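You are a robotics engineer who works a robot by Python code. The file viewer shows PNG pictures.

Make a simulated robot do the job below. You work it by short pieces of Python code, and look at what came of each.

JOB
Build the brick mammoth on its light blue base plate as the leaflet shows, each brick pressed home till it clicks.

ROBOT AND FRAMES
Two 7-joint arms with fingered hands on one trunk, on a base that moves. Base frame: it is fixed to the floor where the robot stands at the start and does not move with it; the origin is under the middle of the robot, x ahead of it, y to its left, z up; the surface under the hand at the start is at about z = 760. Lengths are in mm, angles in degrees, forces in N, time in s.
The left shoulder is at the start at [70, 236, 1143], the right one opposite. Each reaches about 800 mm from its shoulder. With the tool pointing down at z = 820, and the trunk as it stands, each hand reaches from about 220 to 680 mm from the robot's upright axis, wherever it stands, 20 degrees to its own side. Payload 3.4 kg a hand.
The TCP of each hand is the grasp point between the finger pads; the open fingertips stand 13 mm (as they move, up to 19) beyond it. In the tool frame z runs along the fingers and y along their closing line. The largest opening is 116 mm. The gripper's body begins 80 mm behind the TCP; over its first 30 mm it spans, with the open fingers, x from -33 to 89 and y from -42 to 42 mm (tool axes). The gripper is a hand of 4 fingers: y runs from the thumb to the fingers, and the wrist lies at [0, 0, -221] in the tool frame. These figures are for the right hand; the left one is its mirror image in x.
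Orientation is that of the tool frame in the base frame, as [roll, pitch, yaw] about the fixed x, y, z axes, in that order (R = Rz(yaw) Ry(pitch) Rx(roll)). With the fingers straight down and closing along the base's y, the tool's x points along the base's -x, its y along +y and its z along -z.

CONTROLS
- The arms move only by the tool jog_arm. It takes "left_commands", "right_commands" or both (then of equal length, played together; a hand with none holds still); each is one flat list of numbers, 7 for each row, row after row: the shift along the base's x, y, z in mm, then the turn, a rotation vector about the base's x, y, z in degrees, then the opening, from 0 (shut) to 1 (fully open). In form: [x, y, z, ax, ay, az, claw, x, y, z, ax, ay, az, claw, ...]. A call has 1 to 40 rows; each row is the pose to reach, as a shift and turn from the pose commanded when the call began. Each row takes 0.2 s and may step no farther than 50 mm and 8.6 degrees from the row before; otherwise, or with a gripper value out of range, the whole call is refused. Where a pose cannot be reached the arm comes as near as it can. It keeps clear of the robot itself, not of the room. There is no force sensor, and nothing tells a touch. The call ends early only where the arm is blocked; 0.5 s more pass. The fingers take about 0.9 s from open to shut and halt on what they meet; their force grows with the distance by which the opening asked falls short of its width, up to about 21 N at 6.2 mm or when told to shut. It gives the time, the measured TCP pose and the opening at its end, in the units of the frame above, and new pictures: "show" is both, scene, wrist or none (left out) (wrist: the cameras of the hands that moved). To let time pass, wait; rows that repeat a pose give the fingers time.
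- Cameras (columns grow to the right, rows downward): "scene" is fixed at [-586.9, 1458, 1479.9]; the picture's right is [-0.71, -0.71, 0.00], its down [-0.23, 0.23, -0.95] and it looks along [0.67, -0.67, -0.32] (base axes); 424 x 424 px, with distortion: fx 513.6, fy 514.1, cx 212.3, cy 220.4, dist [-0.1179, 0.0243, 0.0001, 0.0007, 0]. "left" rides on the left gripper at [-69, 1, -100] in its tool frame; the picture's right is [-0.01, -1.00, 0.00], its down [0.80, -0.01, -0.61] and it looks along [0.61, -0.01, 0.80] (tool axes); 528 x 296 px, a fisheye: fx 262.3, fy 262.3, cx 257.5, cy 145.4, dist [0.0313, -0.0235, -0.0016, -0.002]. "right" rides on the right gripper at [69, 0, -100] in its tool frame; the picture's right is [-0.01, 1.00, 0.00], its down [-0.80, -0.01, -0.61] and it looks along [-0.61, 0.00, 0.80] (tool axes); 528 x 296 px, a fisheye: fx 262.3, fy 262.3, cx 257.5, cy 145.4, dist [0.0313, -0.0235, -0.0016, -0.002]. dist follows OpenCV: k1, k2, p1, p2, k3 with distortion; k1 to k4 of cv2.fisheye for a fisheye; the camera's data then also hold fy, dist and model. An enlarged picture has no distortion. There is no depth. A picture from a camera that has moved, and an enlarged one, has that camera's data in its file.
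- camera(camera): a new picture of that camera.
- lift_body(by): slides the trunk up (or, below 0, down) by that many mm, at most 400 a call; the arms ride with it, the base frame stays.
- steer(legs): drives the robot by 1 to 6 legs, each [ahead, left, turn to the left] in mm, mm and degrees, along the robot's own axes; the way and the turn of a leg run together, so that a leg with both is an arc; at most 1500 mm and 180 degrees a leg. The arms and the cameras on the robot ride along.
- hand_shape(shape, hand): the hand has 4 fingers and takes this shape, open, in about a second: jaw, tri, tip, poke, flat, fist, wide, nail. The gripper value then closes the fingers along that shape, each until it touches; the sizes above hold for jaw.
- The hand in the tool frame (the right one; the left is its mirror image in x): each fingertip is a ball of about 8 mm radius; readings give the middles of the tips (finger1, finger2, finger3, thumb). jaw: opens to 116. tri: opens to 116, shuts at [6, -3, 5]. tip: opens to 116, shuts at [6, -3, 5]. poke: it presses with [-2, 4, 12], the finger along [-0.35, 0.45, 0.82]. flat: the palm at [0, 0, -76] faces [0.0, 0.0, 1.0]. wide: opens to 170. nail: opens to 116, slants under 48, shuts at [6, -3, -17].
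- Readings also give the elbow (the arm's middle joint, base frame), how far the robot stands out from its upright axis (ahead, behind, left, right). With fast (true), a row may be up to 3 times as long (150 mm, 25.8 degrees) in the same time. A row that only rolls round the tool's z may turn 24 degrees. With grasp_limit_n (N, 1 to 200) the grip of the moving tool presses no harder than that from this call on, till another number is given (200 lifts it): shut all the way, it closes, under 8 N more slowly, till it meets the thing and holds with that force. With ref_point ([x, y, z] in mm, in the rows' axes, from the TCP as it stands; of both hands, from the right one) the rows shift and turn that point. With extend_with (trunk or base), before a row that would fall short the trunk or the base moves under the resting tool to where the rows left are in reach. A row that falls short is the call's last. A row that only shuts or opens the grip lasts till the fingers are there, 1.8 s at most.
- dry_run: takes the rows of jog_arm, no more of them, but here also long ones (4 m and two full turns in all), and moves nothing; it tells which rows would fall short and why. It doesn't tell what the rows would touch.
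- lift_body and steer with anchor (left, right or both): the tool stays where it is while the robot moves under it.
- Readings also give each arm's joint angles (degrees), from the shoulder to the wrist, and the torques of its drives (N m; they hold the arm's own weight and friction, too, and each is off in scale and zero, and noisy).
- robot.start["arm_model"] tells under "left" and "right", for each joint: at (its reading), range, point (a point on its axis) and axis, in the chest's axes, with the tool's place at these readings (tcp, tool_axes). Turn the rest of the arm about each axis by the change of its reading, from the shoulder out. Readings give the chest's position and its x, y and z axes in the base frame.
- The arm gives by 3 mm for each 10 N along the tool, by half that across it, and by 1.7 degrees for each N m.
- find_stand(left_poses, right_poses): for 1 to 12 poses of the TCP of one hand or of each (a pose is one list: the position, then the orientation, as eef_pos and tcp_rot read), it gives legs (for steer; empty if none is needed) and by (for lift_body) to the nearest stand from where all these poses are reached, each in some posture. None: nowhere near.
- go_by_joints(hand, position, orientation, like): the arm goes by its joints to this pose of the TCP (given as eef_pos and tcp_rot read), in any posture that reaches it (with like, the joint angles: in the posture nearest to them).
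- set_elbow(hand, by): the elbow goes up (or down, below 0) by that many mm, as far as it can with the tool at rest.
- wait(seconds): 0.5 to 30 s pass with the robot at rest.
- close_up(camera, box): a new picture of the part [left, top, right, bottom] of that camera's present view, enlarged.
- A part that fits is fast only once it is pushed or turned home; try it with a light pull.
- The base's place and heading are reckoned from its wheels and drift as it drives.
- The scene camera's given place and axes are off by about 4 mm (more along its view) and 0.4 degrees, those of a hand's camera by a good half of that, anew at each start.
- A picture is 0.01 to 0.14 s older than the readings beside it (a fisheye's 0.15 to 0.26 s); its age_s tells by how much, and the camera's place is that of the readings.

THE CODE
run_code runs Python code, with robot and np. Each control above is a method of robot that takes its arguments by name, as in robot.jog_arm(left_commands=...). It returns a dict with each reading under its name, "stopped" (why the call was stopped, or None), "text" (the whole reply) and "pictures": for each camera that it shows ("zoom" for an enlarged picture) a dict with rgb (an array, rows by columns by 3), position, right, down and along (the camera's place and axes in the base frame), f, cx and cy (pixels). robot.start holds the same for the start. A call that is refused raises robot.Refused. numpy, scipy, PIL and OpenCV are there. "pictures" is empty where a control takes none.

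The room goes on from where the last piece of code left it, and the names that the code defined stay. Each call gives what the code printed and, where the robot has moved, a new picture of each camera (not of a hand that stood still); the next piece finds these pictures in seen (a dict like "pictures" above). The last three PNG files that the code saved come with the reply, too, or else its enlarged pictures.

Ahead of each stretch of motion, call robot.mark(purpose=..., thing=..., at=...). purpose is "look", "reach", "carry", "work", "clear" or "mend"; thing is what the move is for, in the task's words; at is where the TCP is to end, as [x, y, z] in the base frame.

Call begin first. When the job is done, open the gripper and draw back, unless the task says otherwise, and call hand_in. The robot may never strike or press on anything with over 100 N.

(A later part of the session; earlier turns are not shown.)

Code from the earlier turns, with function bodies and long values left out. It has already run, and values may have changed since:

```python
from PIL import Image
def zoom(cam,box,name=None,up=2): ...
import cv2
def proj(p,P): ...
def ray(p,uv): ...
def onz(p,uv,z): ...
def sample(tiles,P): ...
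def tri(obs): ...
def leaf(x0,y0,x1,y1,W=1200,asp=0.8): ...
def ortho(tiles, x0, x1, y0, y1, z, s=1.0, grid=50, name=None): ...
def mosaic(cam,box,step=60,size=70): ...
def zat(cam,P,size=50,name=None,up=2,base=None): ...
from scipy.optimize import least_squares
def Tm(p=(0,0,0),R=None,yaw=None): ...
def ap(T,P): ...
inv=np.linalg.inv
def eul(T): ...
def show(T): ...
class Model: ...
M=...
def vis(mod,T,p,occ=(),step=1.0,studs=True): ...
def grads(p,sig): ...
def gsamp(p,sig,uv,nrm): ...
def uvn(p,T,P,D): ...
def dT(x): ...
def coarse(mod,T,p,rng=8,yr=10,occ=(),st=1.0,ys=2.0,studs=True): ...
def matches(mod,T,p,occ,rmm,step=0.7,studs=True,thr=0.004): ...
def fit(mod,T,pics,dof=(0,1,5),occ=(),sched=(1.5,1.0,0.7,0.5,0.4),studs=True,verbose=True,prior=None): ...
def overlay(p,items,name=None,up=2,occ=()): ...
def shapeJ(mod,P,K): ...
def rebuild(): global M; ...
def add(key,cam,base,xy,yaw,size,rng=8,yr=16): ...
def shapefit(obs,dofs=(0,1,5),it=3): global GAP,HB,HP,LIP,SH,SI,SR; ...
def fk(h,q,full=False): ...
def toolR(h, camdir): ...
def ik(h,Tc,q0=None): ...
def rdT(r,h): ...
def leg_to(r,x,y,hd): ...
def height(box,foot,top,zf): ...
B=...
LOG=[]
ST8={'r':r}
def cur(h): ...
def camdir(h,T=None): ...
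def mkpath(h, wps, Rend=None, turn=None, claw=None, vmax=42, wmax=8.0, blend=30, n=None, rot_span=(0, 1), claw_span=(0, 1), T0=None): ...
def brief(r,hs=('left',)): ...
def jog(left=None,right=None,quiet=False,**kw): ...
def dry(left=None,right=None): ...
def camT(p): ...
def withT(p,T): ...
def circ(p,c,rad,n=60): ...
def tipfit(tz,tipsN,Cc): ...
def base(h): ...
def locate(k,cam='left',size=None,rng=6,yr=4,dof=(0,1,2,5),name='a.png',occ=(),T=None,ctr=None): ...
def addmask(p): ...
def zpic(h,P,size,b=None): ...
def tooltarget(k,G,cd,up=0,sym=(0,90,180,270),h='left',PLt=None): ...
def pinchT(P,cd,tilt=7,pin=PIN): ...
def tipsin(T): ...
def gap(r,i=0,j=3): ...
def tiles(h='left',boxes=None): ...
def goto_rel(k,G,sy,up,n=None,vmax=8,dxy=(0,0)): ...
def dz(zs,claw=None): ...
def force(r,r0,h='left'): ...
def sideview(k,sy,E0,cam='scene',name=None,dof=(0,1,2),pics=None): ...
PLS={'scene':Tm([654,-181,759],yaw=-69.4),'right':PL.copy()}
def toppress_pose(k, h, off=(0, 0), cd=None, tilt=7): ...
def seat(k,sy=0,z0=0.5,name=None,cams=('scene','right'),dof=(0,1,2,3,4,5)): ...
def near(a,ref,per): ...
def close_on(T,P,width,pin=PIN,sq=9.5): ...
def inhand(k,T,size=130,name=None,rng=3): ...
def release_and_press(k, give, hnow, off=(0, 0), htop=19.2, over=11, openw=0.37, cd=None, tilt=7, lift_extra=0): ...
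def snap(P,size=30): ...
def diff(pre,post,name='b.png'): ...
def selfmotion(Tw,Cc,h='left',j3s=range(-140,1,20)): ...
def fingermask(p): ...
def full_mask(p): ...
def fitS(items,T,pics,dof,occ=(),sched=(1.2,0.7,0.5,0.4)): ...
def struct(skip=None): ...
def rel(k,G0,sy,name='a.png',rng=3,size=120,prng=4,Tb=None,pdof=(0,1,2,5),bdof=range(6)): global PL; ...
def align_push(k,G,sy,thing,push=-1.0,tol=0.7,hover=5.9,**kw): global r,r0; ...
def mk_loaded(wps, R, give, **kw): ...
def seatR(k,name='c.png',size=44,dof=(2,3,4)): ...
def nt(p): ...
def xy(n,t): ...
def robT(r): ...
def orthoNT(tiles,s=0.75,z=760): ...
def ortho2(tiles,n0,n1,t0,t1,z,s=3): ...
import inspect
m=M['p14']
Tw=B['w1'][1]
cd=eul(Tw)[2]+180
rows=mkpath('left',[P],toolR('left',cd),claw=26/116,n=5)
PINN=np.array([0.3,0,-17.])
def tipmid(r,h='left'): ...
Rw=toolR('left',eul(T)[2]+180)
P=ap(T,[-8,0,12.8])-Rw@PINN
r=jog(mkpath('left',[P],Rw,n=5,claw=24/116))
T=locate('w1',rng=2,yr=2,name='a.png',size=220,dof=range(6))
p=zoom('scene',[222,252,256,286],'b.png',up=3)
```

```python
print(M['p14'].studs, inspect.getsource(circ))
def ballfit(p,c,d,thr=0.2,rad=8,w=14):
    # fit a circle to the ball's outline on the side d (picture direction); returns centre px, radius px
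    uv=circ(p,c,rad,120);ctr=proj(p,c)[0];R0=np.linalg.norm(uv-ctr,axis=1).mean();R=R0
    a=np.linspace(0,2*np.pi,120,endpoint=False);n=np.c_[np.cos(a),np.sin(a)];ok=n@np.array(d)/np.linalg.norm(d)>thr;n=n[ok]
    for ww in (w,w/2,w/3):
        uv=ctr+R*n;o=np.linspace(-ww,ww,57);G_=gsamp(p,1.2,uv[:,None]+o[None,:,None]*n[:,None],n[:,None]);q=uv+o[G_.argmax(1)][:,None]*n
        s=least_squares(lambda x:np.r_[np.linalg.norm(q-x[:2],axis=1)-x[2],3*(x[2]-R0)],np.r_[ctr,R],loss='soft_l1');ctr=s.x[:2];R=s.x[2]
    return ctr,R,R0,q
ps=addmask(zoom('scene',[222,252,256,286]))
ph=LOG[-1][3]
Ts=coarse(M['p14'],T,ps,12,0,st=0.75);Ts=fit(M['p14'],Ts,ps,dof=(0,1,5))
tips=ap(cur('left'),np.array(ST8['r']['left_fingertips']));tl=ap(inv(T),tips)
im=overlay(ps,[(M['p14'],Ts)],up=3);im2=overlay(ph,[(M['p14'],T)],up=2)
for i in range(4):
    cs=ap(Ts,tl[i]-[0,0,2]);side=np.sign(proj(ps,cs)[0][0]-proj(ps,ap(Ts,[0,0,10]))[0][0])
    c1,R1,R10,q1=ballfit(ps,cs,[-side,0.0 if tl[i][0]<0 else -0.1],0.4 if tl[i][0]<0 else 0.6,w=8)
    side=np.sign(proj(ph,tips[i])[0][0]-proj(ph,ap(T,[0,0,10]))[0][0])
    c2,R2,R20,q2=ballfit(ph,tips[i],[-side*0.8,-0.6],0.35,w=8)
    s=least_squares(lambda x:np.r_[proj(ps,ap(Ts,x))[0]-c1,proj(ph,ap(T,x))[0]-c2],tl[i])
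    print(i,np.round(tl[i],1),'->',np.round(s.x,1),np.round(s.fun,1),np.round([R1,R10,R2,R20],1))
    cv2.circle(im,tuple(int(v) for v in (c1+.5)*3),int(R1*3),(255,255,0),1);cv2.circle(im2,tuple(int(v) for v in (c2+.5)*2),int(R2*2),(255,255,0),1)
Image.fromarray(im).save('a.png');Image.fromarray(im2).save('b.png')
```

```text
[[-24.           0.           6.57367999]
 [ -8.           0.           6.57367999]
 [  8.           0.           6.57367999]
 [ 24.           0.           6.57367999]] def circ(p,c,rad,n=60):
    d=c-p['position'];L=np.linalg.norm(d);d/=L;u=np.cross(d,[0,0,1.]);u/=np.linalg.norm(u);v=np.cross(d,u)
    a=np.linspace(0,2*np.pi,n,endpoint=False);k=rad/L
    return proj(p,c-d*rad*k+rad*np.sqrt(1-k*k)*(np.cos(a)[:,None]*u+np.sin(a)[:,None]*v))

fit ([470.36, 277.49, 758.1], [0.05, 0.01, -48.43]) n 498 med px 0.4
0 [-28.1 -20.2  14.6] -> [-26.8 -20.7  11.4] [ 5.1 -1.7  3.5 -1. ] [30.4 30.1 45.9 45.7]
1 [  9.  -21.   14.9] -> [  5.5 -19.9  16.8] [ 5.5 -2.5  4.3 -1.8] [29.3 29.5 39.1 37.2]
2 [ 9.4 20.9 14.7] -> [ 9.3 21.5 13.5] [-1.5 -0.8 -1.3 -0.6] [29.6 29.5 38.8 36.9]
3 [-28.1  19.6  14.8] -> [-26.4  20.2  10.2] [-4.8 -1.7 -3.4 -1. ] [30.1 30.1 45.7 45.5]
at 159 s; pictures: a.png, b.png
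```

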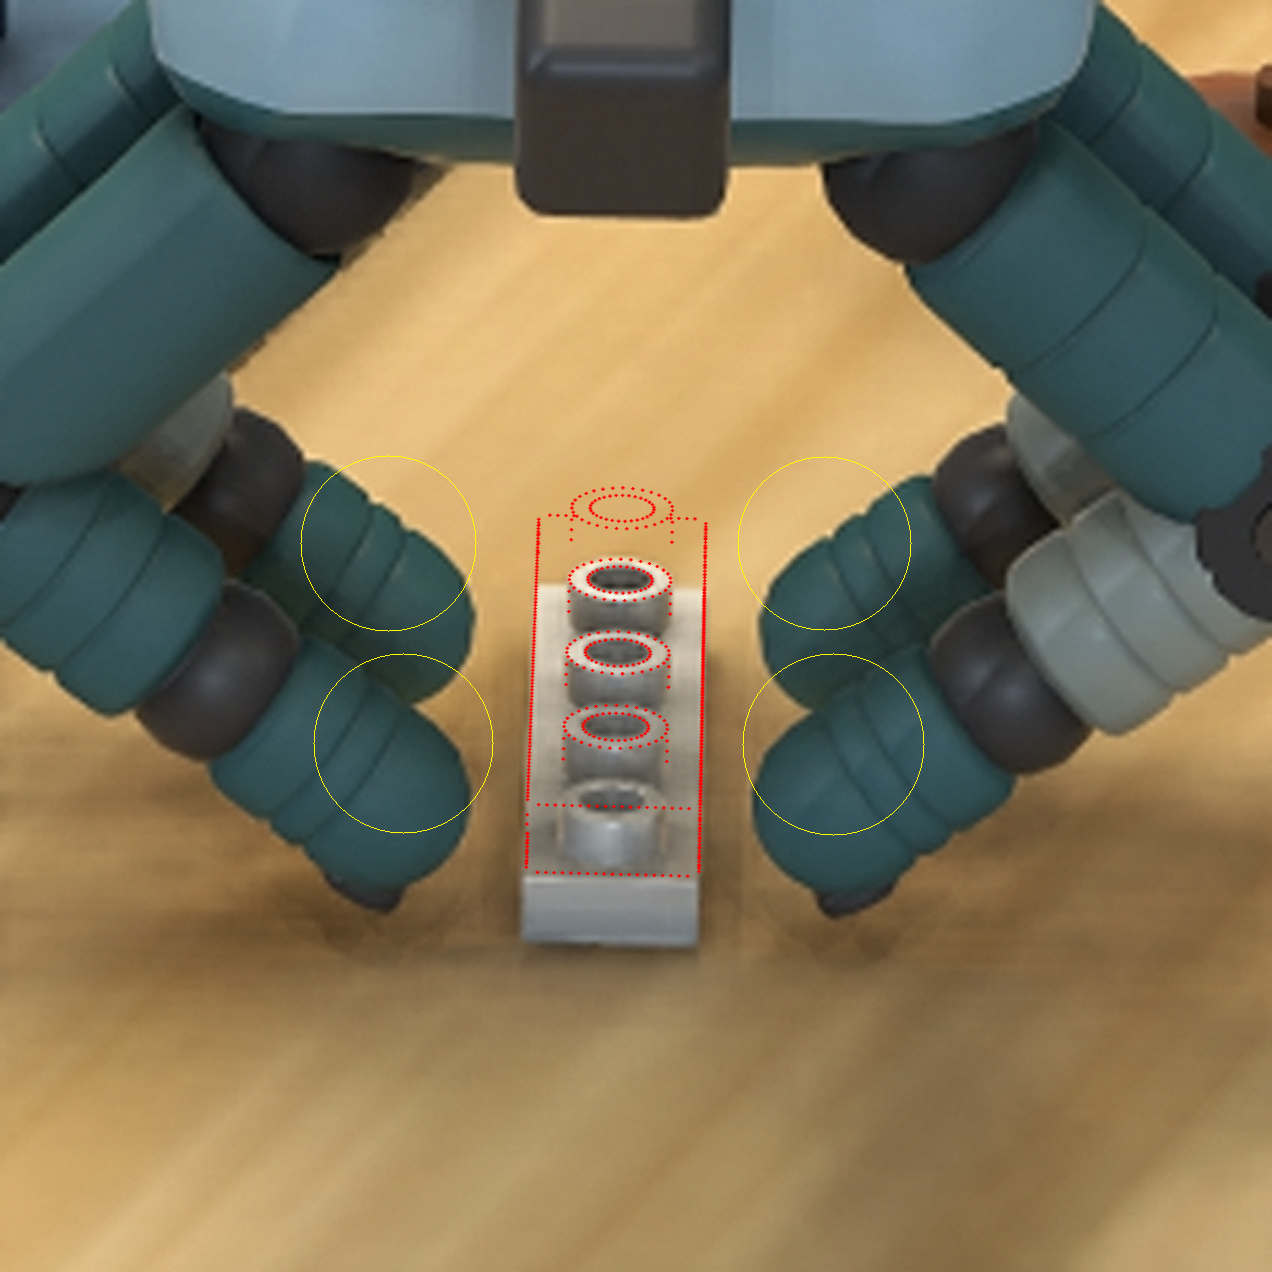

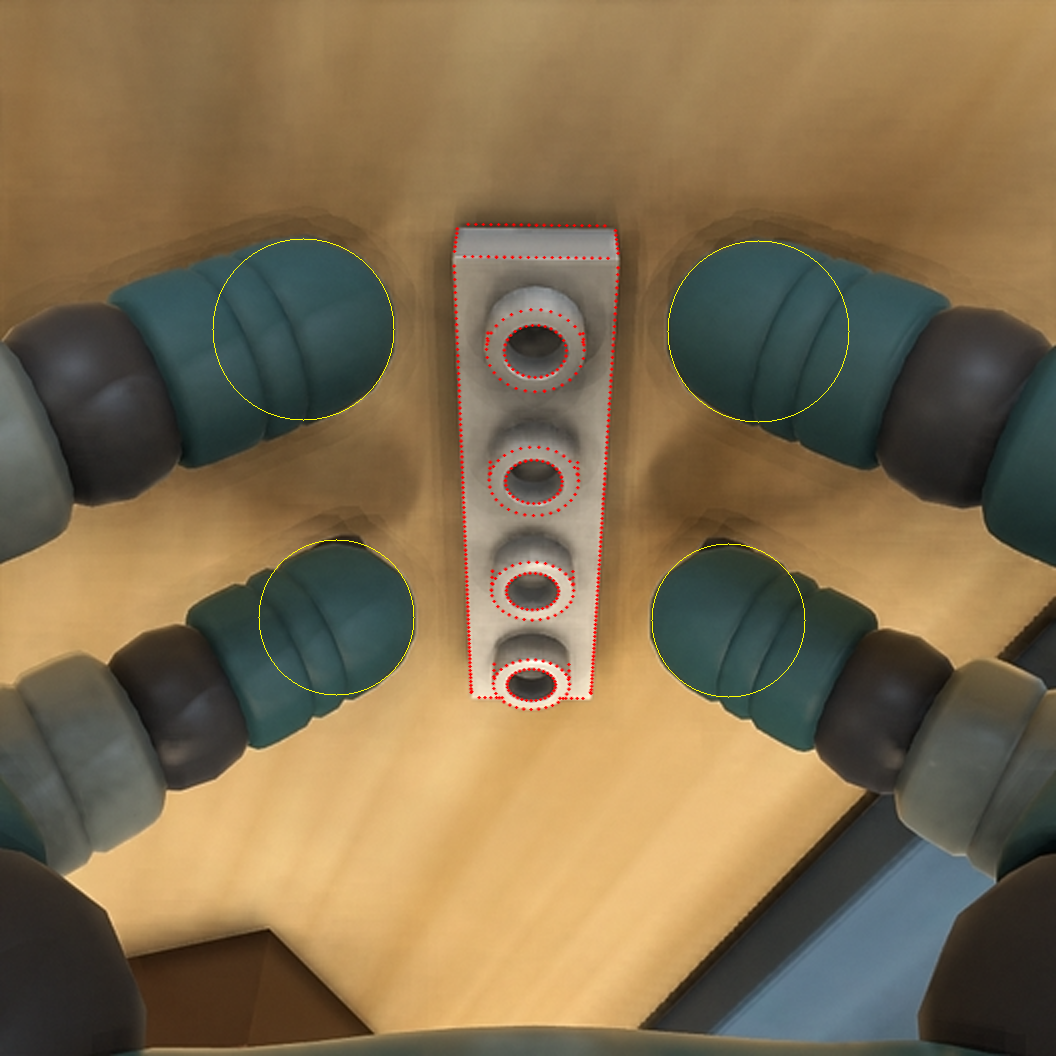

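```python
Ts=fit(M['p14'],Ts@Tm([-16,0,0]),ps,dof=(0,1,5))
def tri_tips(Ts,T,ps,ph,tl,dzz=-2):
    im=overlay(ps,[(M['p14'],Ts)],up=3);tips=ap(T,tl)
    for i in range(4):
        cs=ap(Ts,tl[i]+[0,0,dzz]);side=np.sign(proj(ps,cs)[0][0]-proj(ps,ap(Ts,[0,0,10]))[0][0])
        c1,R1,R10,q1=ballfit(ps,cs,[-side,0.0 if tl[i][0]<0 else -0.1],0.4 if tl[i][0]<0 else 0.6,w=8)
        side=np.sign(proj(ph,tips[i])[0][0]-proj(ph,ap(T,[0,0,10]))[0][0])
        c2,R2,R20,q2=ballfit(ph,tips[i],[-side*0.8,-0.6],0.35,w=8)
        s=least_squares(lambda x:np.r_[proj(ps,ap(Ts,x))[0]-c1,proj(ph,ap(T,x))[0]-c2],tl[i])
        print(i,np.round(tl[i],1),'->',np.round(s.x,1),np.round(s.fun,1),np.round([R1,R10,R2,R20],1))
        cv2.circle(im,tuple(int(v) for v in (c1+.5)*3),int(R1*3),(255,255,0),1)
    Image.fromarray(im).save('a.png')
tri_tips(Ts,T,ps,ph,tl)
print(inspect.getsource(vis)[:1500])
```

```text
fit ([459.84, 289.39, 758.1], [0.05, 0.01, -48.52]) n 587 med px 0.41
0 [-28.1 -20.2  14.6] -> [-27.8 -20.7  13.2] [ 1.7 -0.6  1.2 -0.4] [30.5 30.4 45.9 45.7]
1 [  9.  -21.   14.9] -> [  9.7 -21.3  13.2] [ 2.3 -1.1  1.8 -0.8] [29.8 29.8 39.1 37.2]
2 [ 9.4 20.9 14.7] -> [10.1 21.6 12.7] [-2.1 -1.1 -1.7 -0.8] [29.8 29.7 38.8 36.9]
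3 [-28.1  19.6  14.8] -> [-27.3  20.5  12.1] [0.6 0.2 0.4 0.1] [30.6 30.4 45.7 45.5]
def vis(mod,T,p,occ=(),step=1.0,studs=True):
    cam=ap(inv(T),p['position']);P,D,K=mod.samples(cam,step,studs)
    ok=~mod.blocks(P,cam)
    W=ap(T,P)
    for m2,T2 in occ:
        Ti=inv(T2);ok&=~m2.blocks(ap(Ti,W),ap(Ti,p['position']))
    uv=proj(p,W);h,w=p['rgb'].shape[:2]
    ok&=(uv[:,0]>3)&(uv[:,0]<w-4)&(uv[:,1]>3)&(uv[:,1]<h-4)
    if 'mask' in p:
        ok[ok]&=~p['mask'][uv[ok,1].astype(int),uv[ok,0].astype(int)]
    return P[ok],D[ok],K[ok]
at 159 s; pictures: a.png
```

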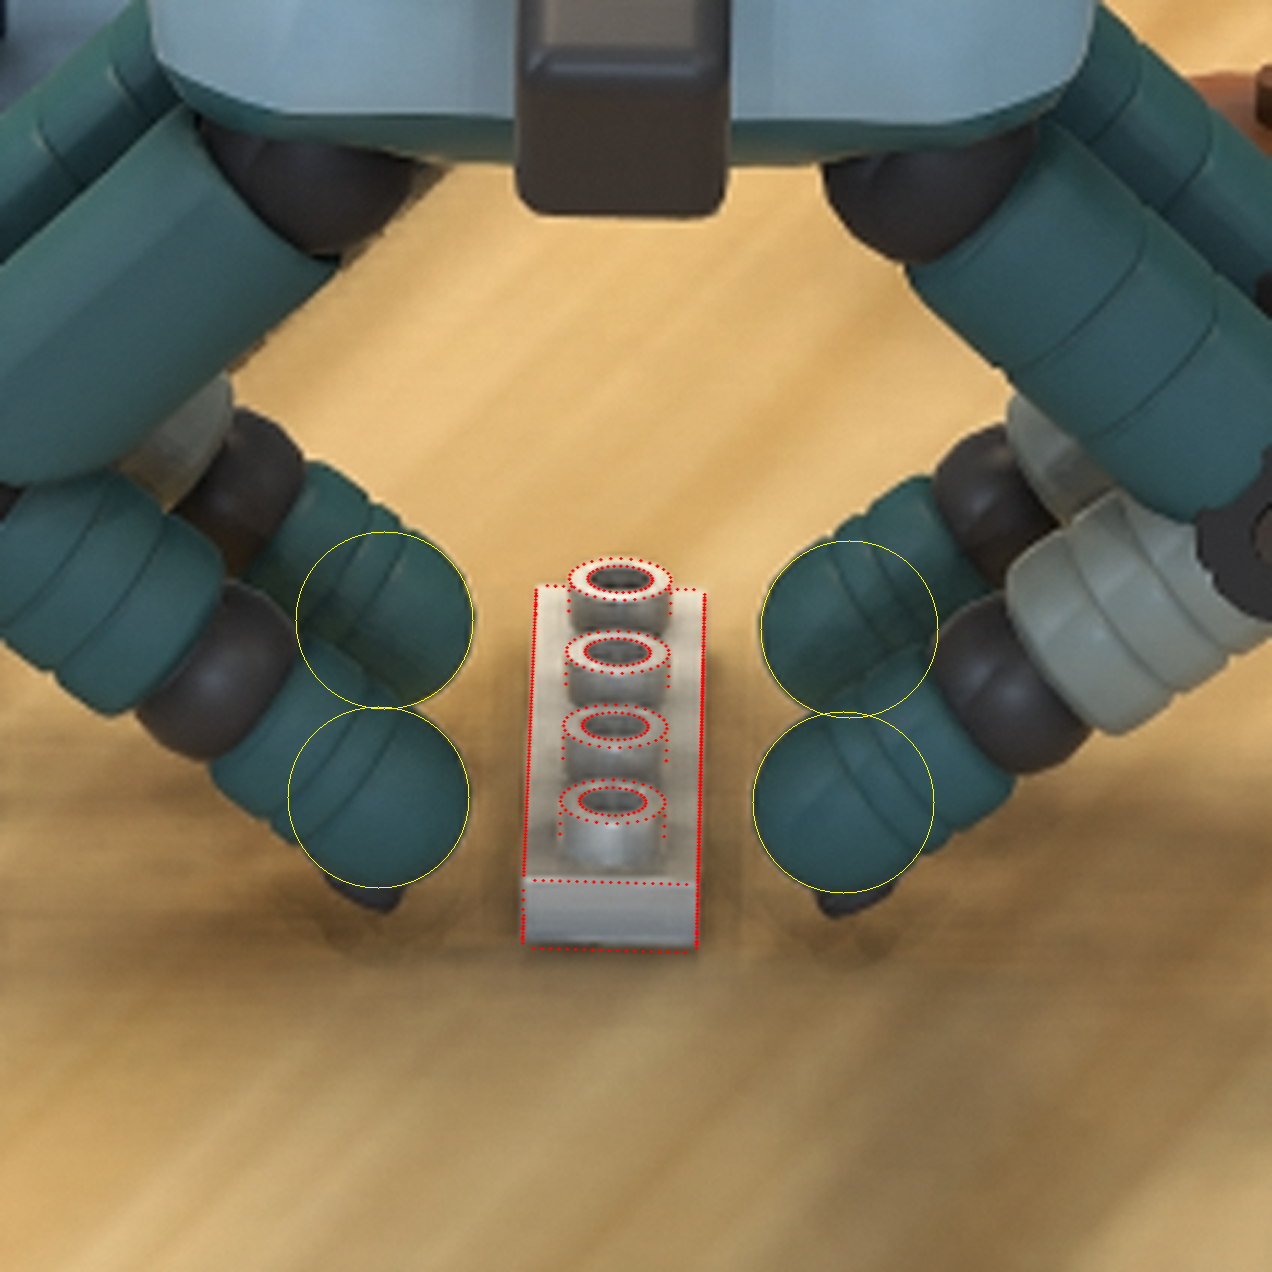

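```python
d=list(T[:3,:3]@np.array([0.7,0,-0.3]))
r=jog([d+[0,0,0,0],d+[0,0,0,0]],grasp_limit_n=8);print(r['left_fingertips'],r['left_width'])
T1=locate('w1',T=T,rng=2,yr=2,name='b.png',size=220,dof=range(6));tipsin(T1)
p=zoom('scene',[222,252,256,286],'c.png',up=3)
```

```text
left [466.9, 287.9, 756.1] [-179.8, -0.3, -48.9] w 5.4 q [54.1, 96.3, -87.1, 108.3, -97.3, 57.4, 41.1] tips [[-18.7, 13.0, -17.3], [19.4, 11.6, -17.4], [19.0, -9.9, -18.2], [-19.7, -9.6, -18.2]]
t 160.8 stopped None chest [269.8, -253.8, 1140.4]
[[-18.7, 13.0, -17.3], [19.4, 11.6, -17.4], [19.0, -9.9, -18.2], [-19.7, -9.6, -18.2]] 5.4
fit ([472.07, 280.46, 758.81], [-0.14, -0.59, -48.84]) n 278 med px 0.37
tips in brick frame [[-27.7, -12.1, 14.7], [10.4, -10.7, 14.6], [10.1, 10.8, 15.5], [-28.6, 10.5, 15.7]] pinch [-28.1   1.1  -7. ]
at 161 s; pictures: scene, left, b.png, c.png
```

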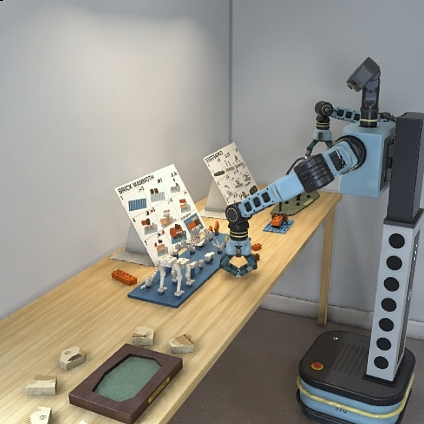

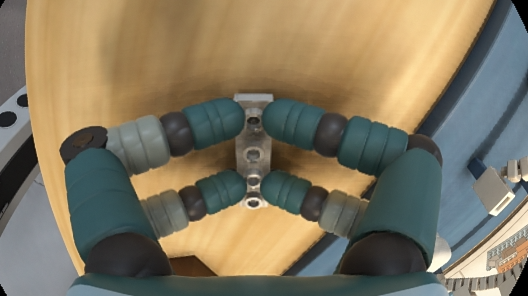

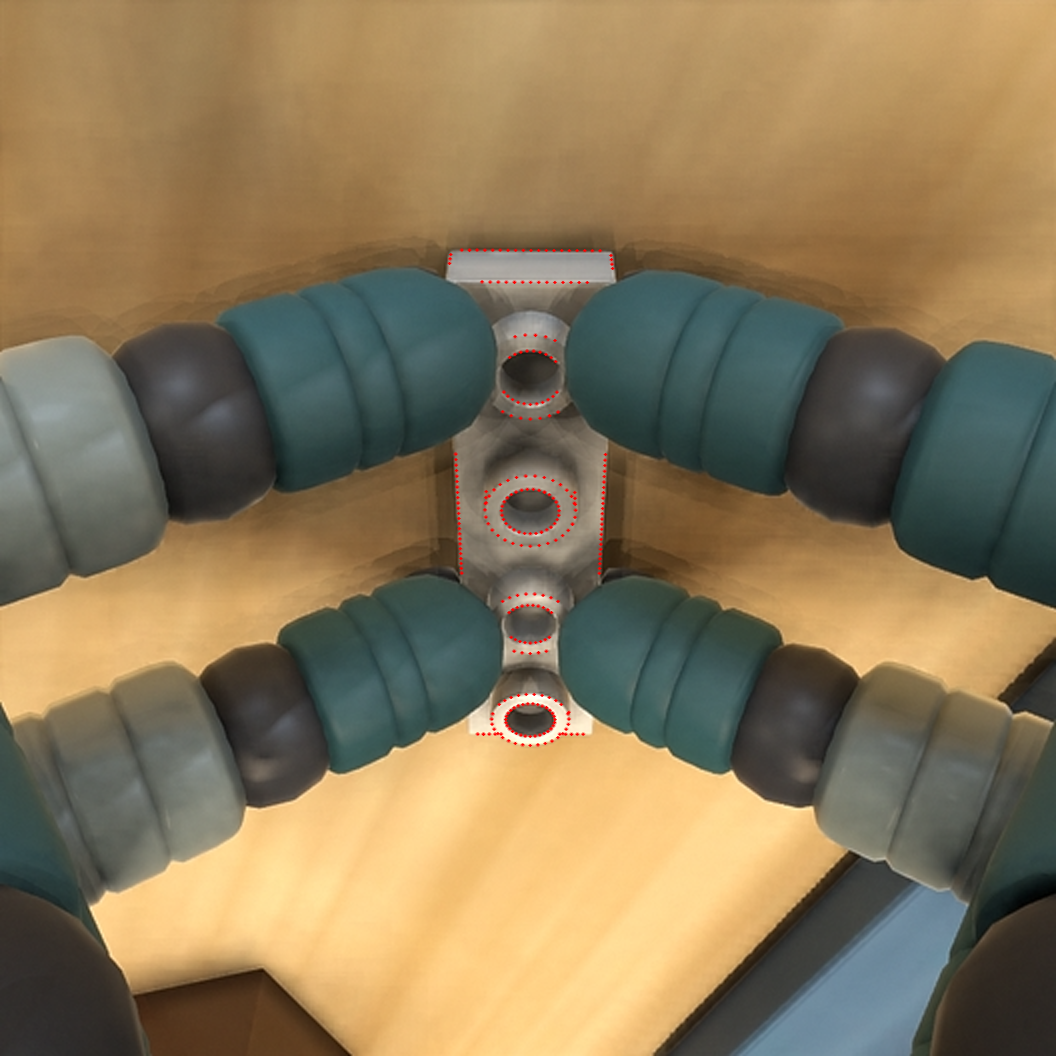

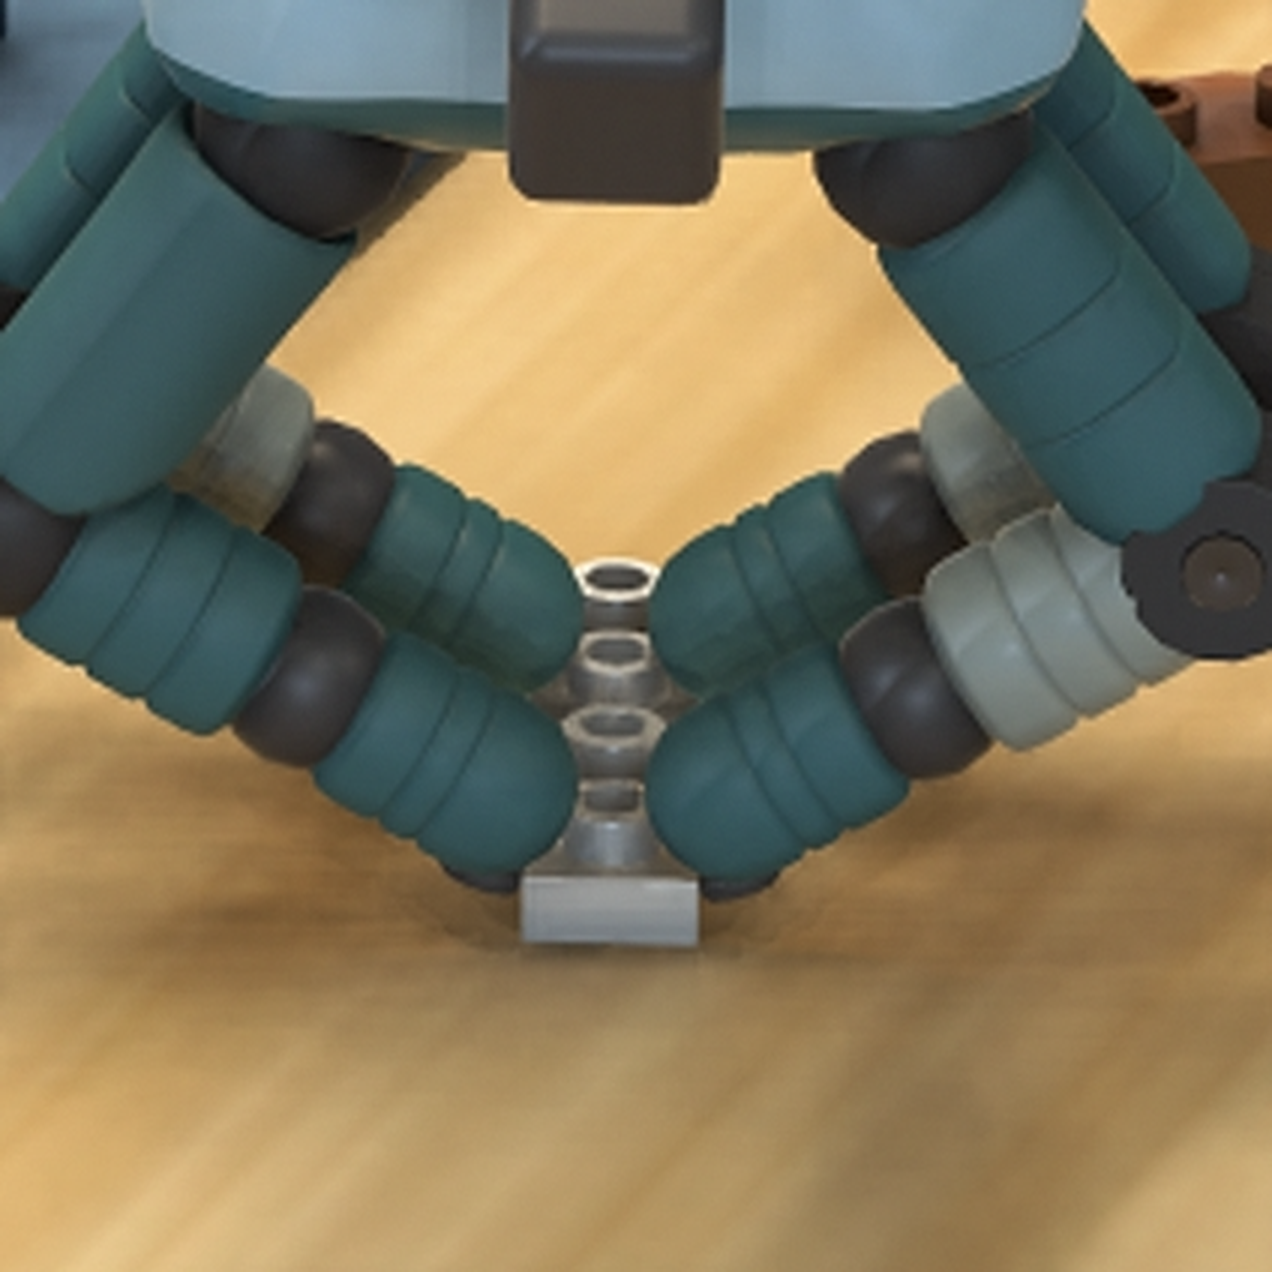

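```python
G0=inv(cur('left'))@T1
Tt,sy=tooltarget('w1',G0,112,up=25,sym=(0,180));print(show(Tt),sy)
robot.mark(purpose='carry',thing='white 1x4 plate',at=list(Tt[:3,3]))
r=jog(dz([5,13,21,30]));print(r['left_fingertips'])
G=inhand('w1',cur('left')@G0,size=220,name='b.png',rng=2);print(show(G0))
p=zoom('scene',[222,244,256,278],'c.png',up=3)
```

```text
([696.81, -200.53, 826.45], [-179.93, -0.09, -67.96]) 0
left [469.6, 287.8, 785.1] [-179.9, -0.3, -48.9] w 5.1 q [55.6, 99.5, -84.2, 111.4, -95.4, 61.4, 40.4] tips [[-18.7, 13.0, -17.3], [19.4, 11.6, -17.4], [19.0, -9.9, -18.2], [-19.7, -9.6, -18.2]]
t 162.1 stopped None chest [269.8, -253.4, 1140.4]
[[-18.7, 13.0, -17.3], [19.4, 11.6, -17.4], [19.0, -9.9, -18.2], [-19.7, -9.6, -18.2]]
fit ([474.8, 280.54, 787.8], [0.57, -0.62, -48.75]) n 270 med px 0.29
G ([8.91, 0.85, -2.65], [-179.53, 0.32, -0.15])
tips in brick frame [[-27.6, -12.0, 14.9], [10.5, -10.7, 14.8], [10.2, 10.8, 15.4], [-28.5, 10.6, 15.6]] pinch [-27.9   0.9  -7. ]
([9.02, 0.99, -2.67], [179.66, 0.29, -0.06])
at 162 s; pictures: scene, left, b.png, c.png
```

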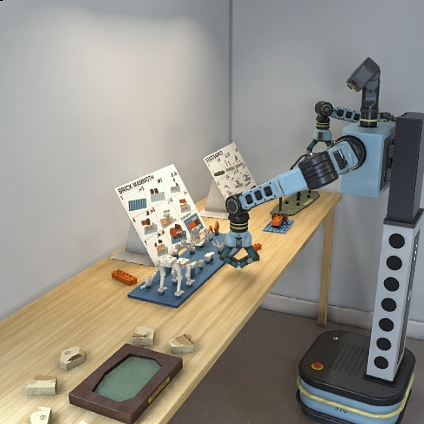

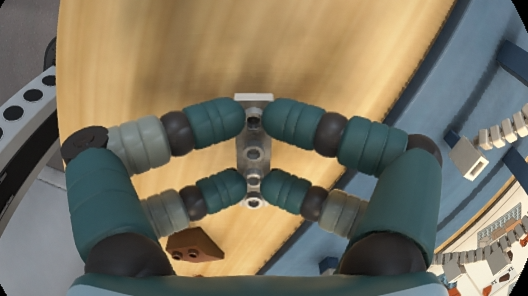

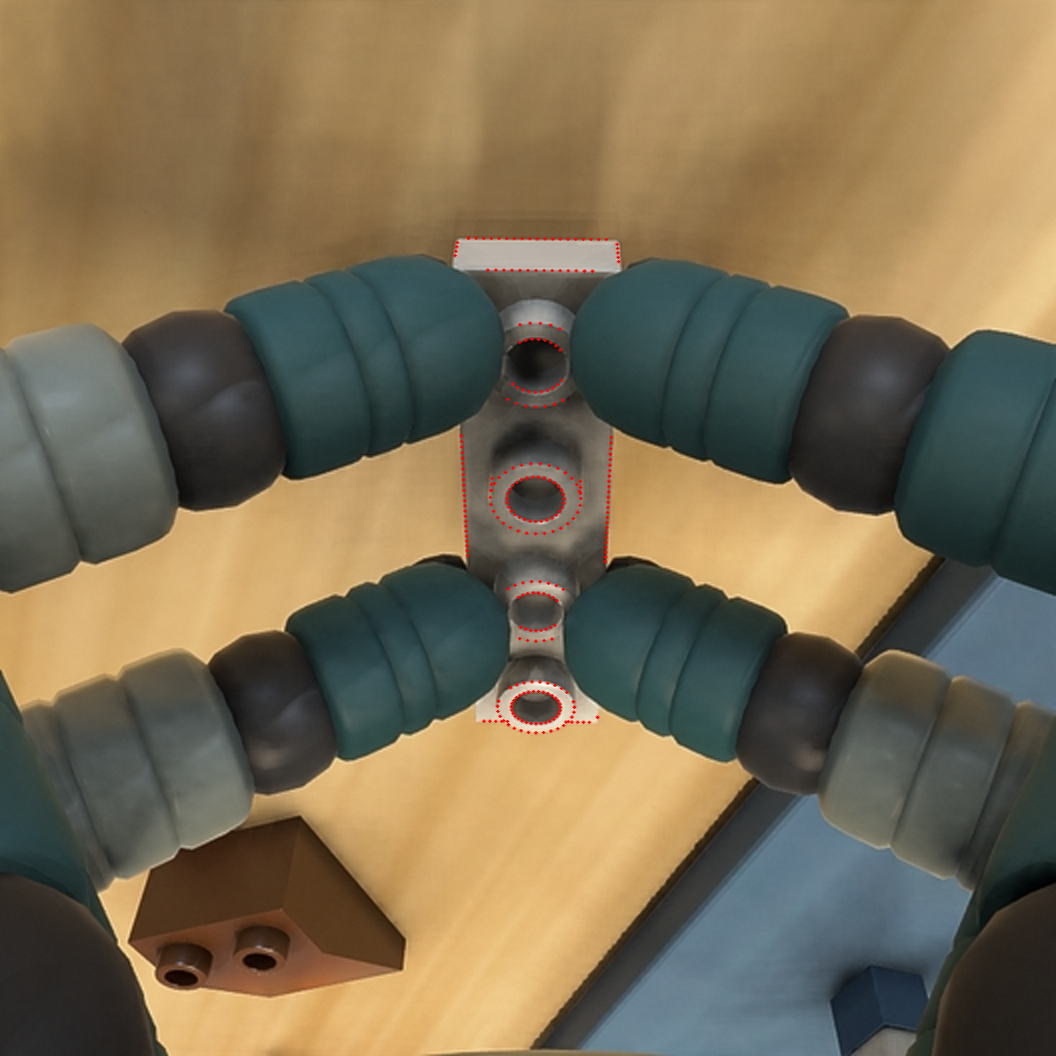

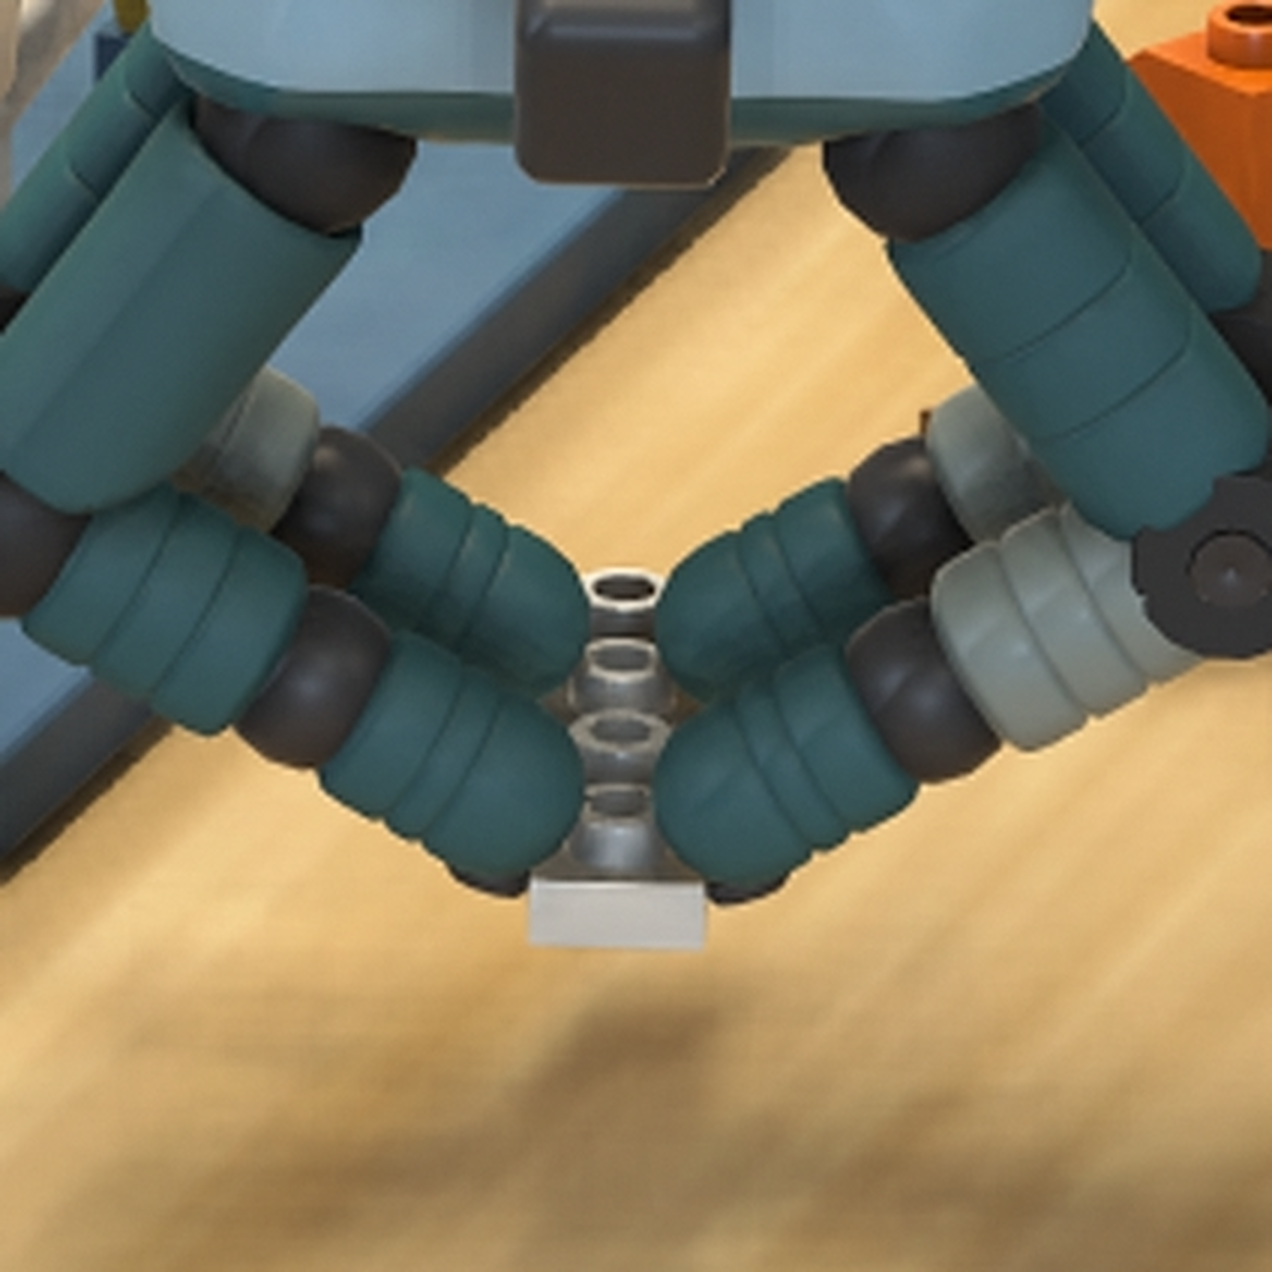

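```python
Tt,sy=tooltarget('w1',G,112,up=14,sym=(0,180));p0=cur('left')[:3,3];p1=Tt[:3,3]
rows=mkpath('left',[[p0[0]+10,p0[1]-40,865],[p1[0]-45,p1[1]+75,870],p1+[0,0,18],p1],Tt[:3,:3],vmax=42)
print(len(rows));t=dry(rows)
r=jog(rows)
G,E=rel('w1',G,sy,name='a.png',size=130,rng=2)
```

```text
18
every row is in reach
left fingertips at the last pose, as now bent (base frame): [[677.0, -188.0, 833.0], [692.0, -223.0, 833.0], [711.0, -215.0, 833.0], [697.0, -180.0, 834.0]]
left [694.7, -201.1, 816.0] [179.4, -0.1, -68.2] w 5.1 q [70.9, 6.2, -86.9, 83.8, -108.5, 88.8, 84.7] tips [[-19.3, 11.0, -17.0], [19.4, 11.6, -17.4], [19.0, -9.9, -18.2], [-19.7, -9.6, -18.2]]
t 167.0 stopped None chest [272.0, -254.4, 1142.4]
plate ([665.5, -187.52, 758.51], [-0.12, -0.1, -67.91]) 2000 0.57
G ([8.99, 0.39, -2.69], [-179.22, 0.32, -0.14])
brick vs target (plate axes) ([0.65, -2.58, 15.39], [0.3, -0.32, -0.15])
at 167 s; pictures: scene, left, a.png
```

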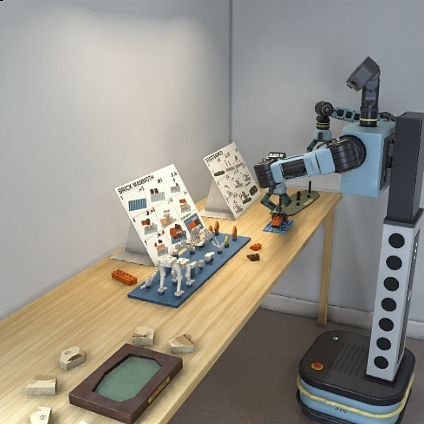

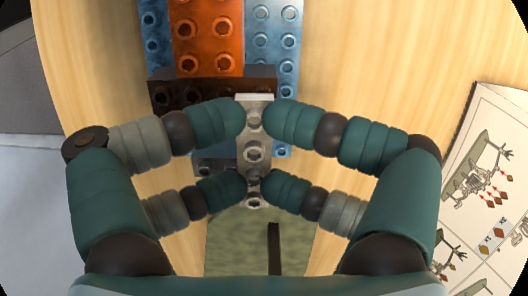

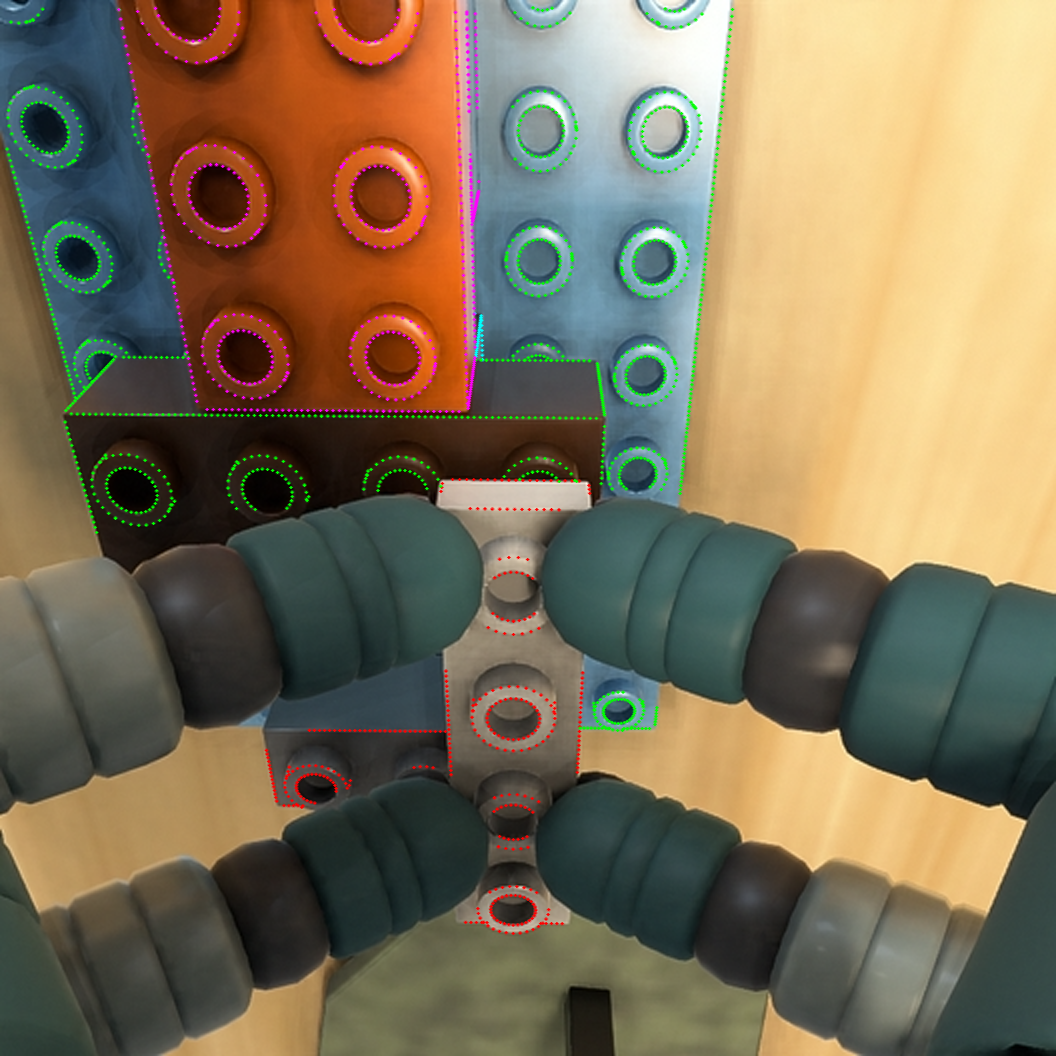

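```python
G,E,give=align_push('w1',G,sy,'white 1x4 plate',push=-2.0,tol=0.7,hover=6.2,size=130,rng=1.5,prng=2)
print(ST8['r']['left_fingertips'])
Rb=robot.camera(camera='right')['pictures']['right'];q=zat('right',ap(PLS['right'],[32,20,48]),44,'c.png',base=Rb)
```

```text
plate ([665.18, -187.19, 758.23], [-0.12, -0.1, -67.95]) 1787 0.52
G ([8.93, 0.44, -2.7], [-179.33, 0.25, -0.14])
brick vs target (plate axes) ([-0.87, -0.14, 5.89], [-0.01, 0.35, -0.11])
plate ([665.48, -187.35, 759.1], [-0.12, -0.1, -67.69]) 1719 0.75
G ([8.95, 0.66, -2.69], [179.53, -0.09, -0.29])
brick vs target (plate axes) ([-0.72, -0.45, 5.28], [-0.95, 0.29, 0.18])
plate ([665.11, -187.69, 760.59], [-0.12, -0.1, -68.23]) 1688 0.67
G ([7.98, 0.58, -3.69], [179.58, -0.73, -0.2])
brick vs target (plate axes) ([-0.26, 0.64, 6.84], [-0.4, 0.53, 0.33])
left [697.7, -201.5, 805.3] [-179.7, -1.0, -68.2] w 6.7 q [69.9, 6.4, -87.8, 83.1, -110.2, 86.3, 84.2] tips [[-19.3, 11.3, -19.8], [18.9, 11.5, -18.4], [19.0, -9.9, -18.2], [-19.7, -9.6, -18.2]]
t 170.0 stopped None chest [271.1, -254.2, 1142.9]
F (array([ 1.6,  2.1, 12.1]), 11.9)
plate ([665.18, -188.36, 759.99], [-0.12, -0.1, -68.1]) 1592 0.7
G ([8.81, 0.56, -3.11], [178.05, -0.85, -0.21])
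brick vs target (plate axes) ([1.16, 0.58, 3.77], [-1.53, -0.05, 0.12])
give 6.309170374645873
[[-19.3, 11.3, -19.8], [18.9, 11.5, -18.4], [19.0, -9.9, -18.2], [-19.7, -9.6, -18.2]]
at 170 s; pictures: scene, left, a.png, c.png
```

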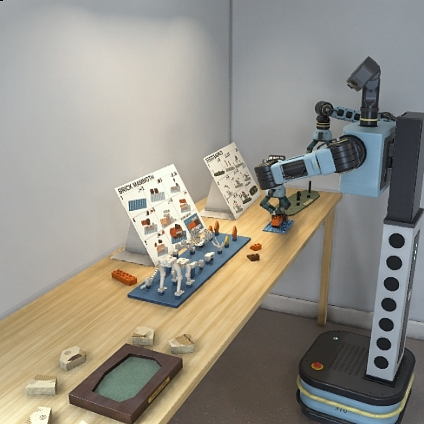

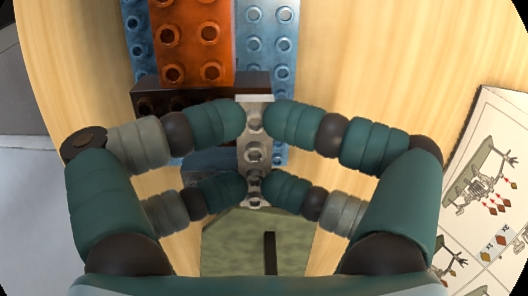

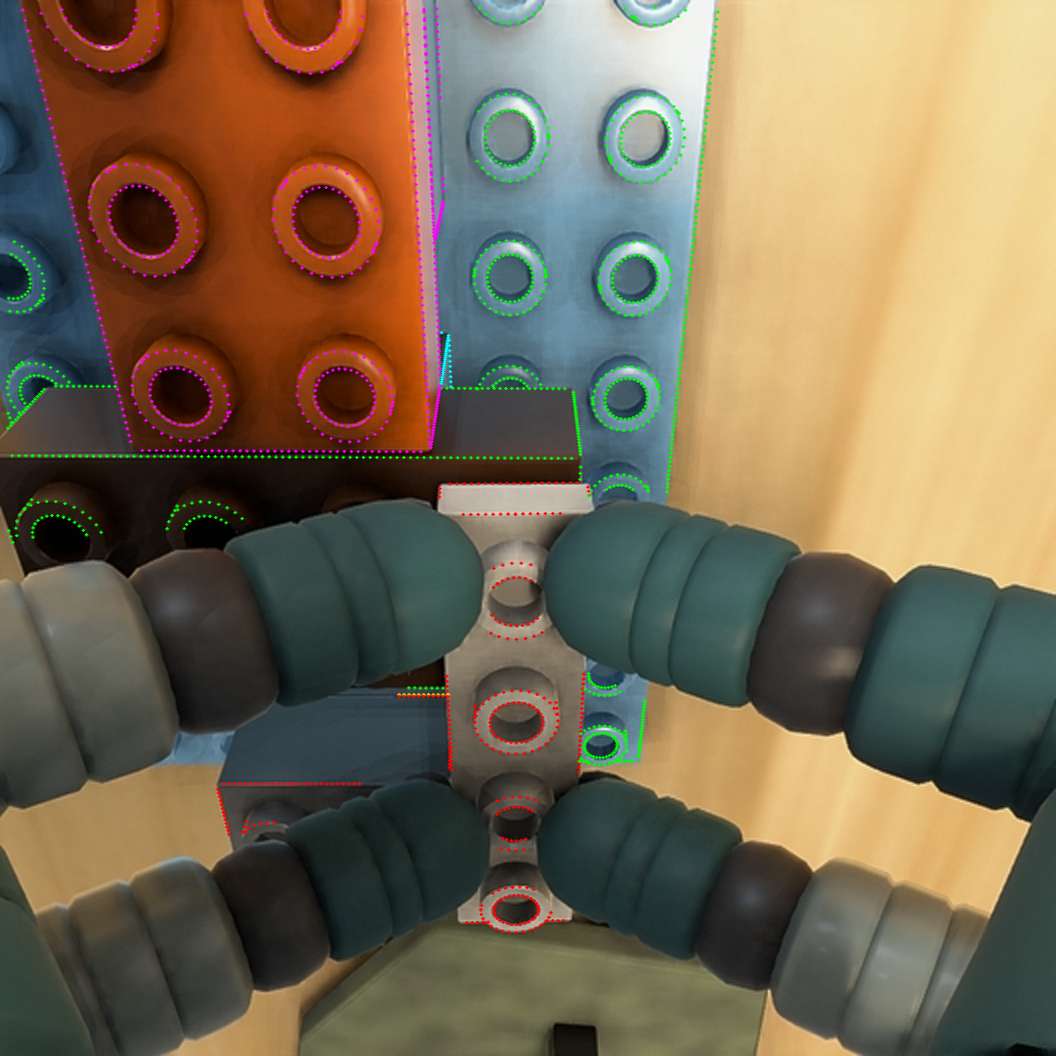

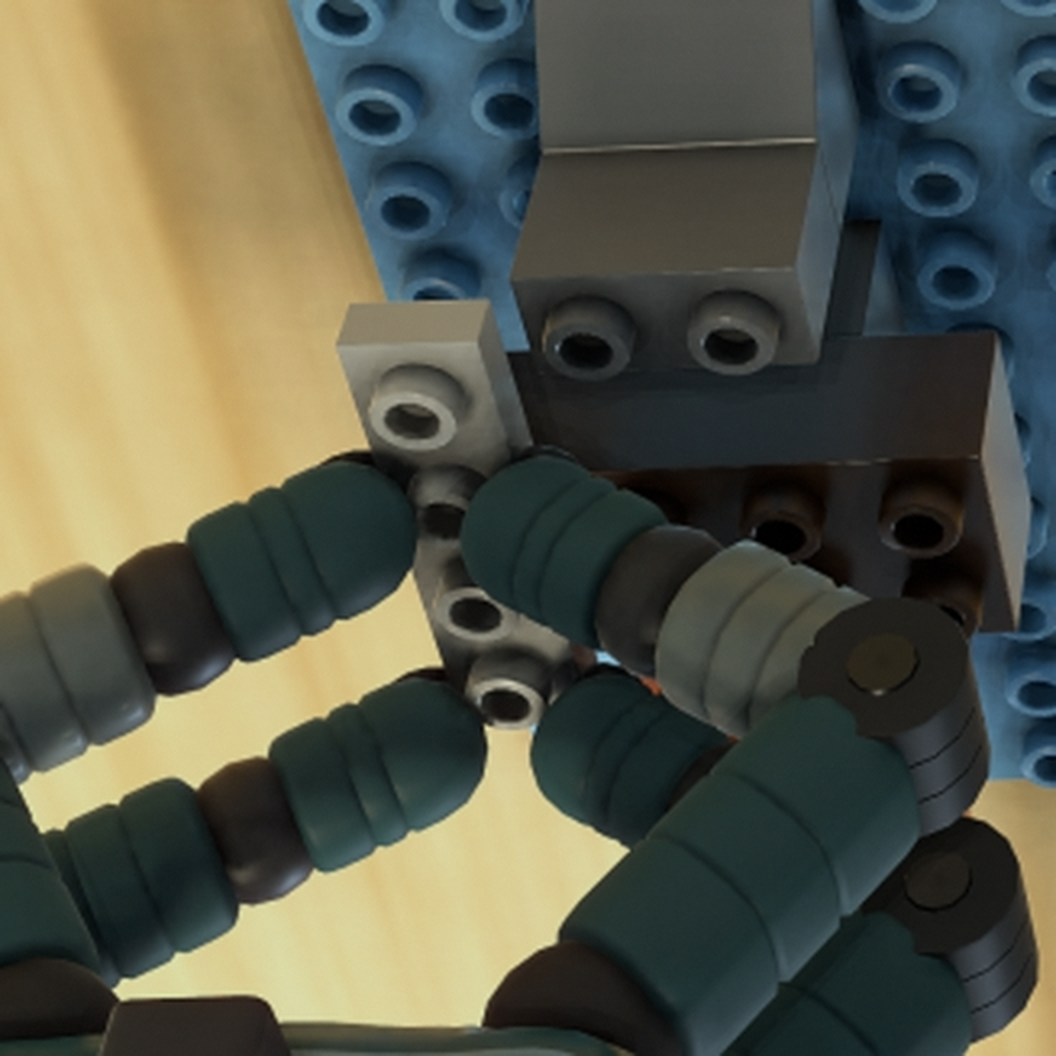

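```python
seatR('w1',name=None,dof=range(6))
```

```text
w1 right cam ([10.14, -4.44, 8.62], [-0.76, -0.3, -0.13])
at 170 s; pictures: 932_zoom.png, 933_zoom.png
```

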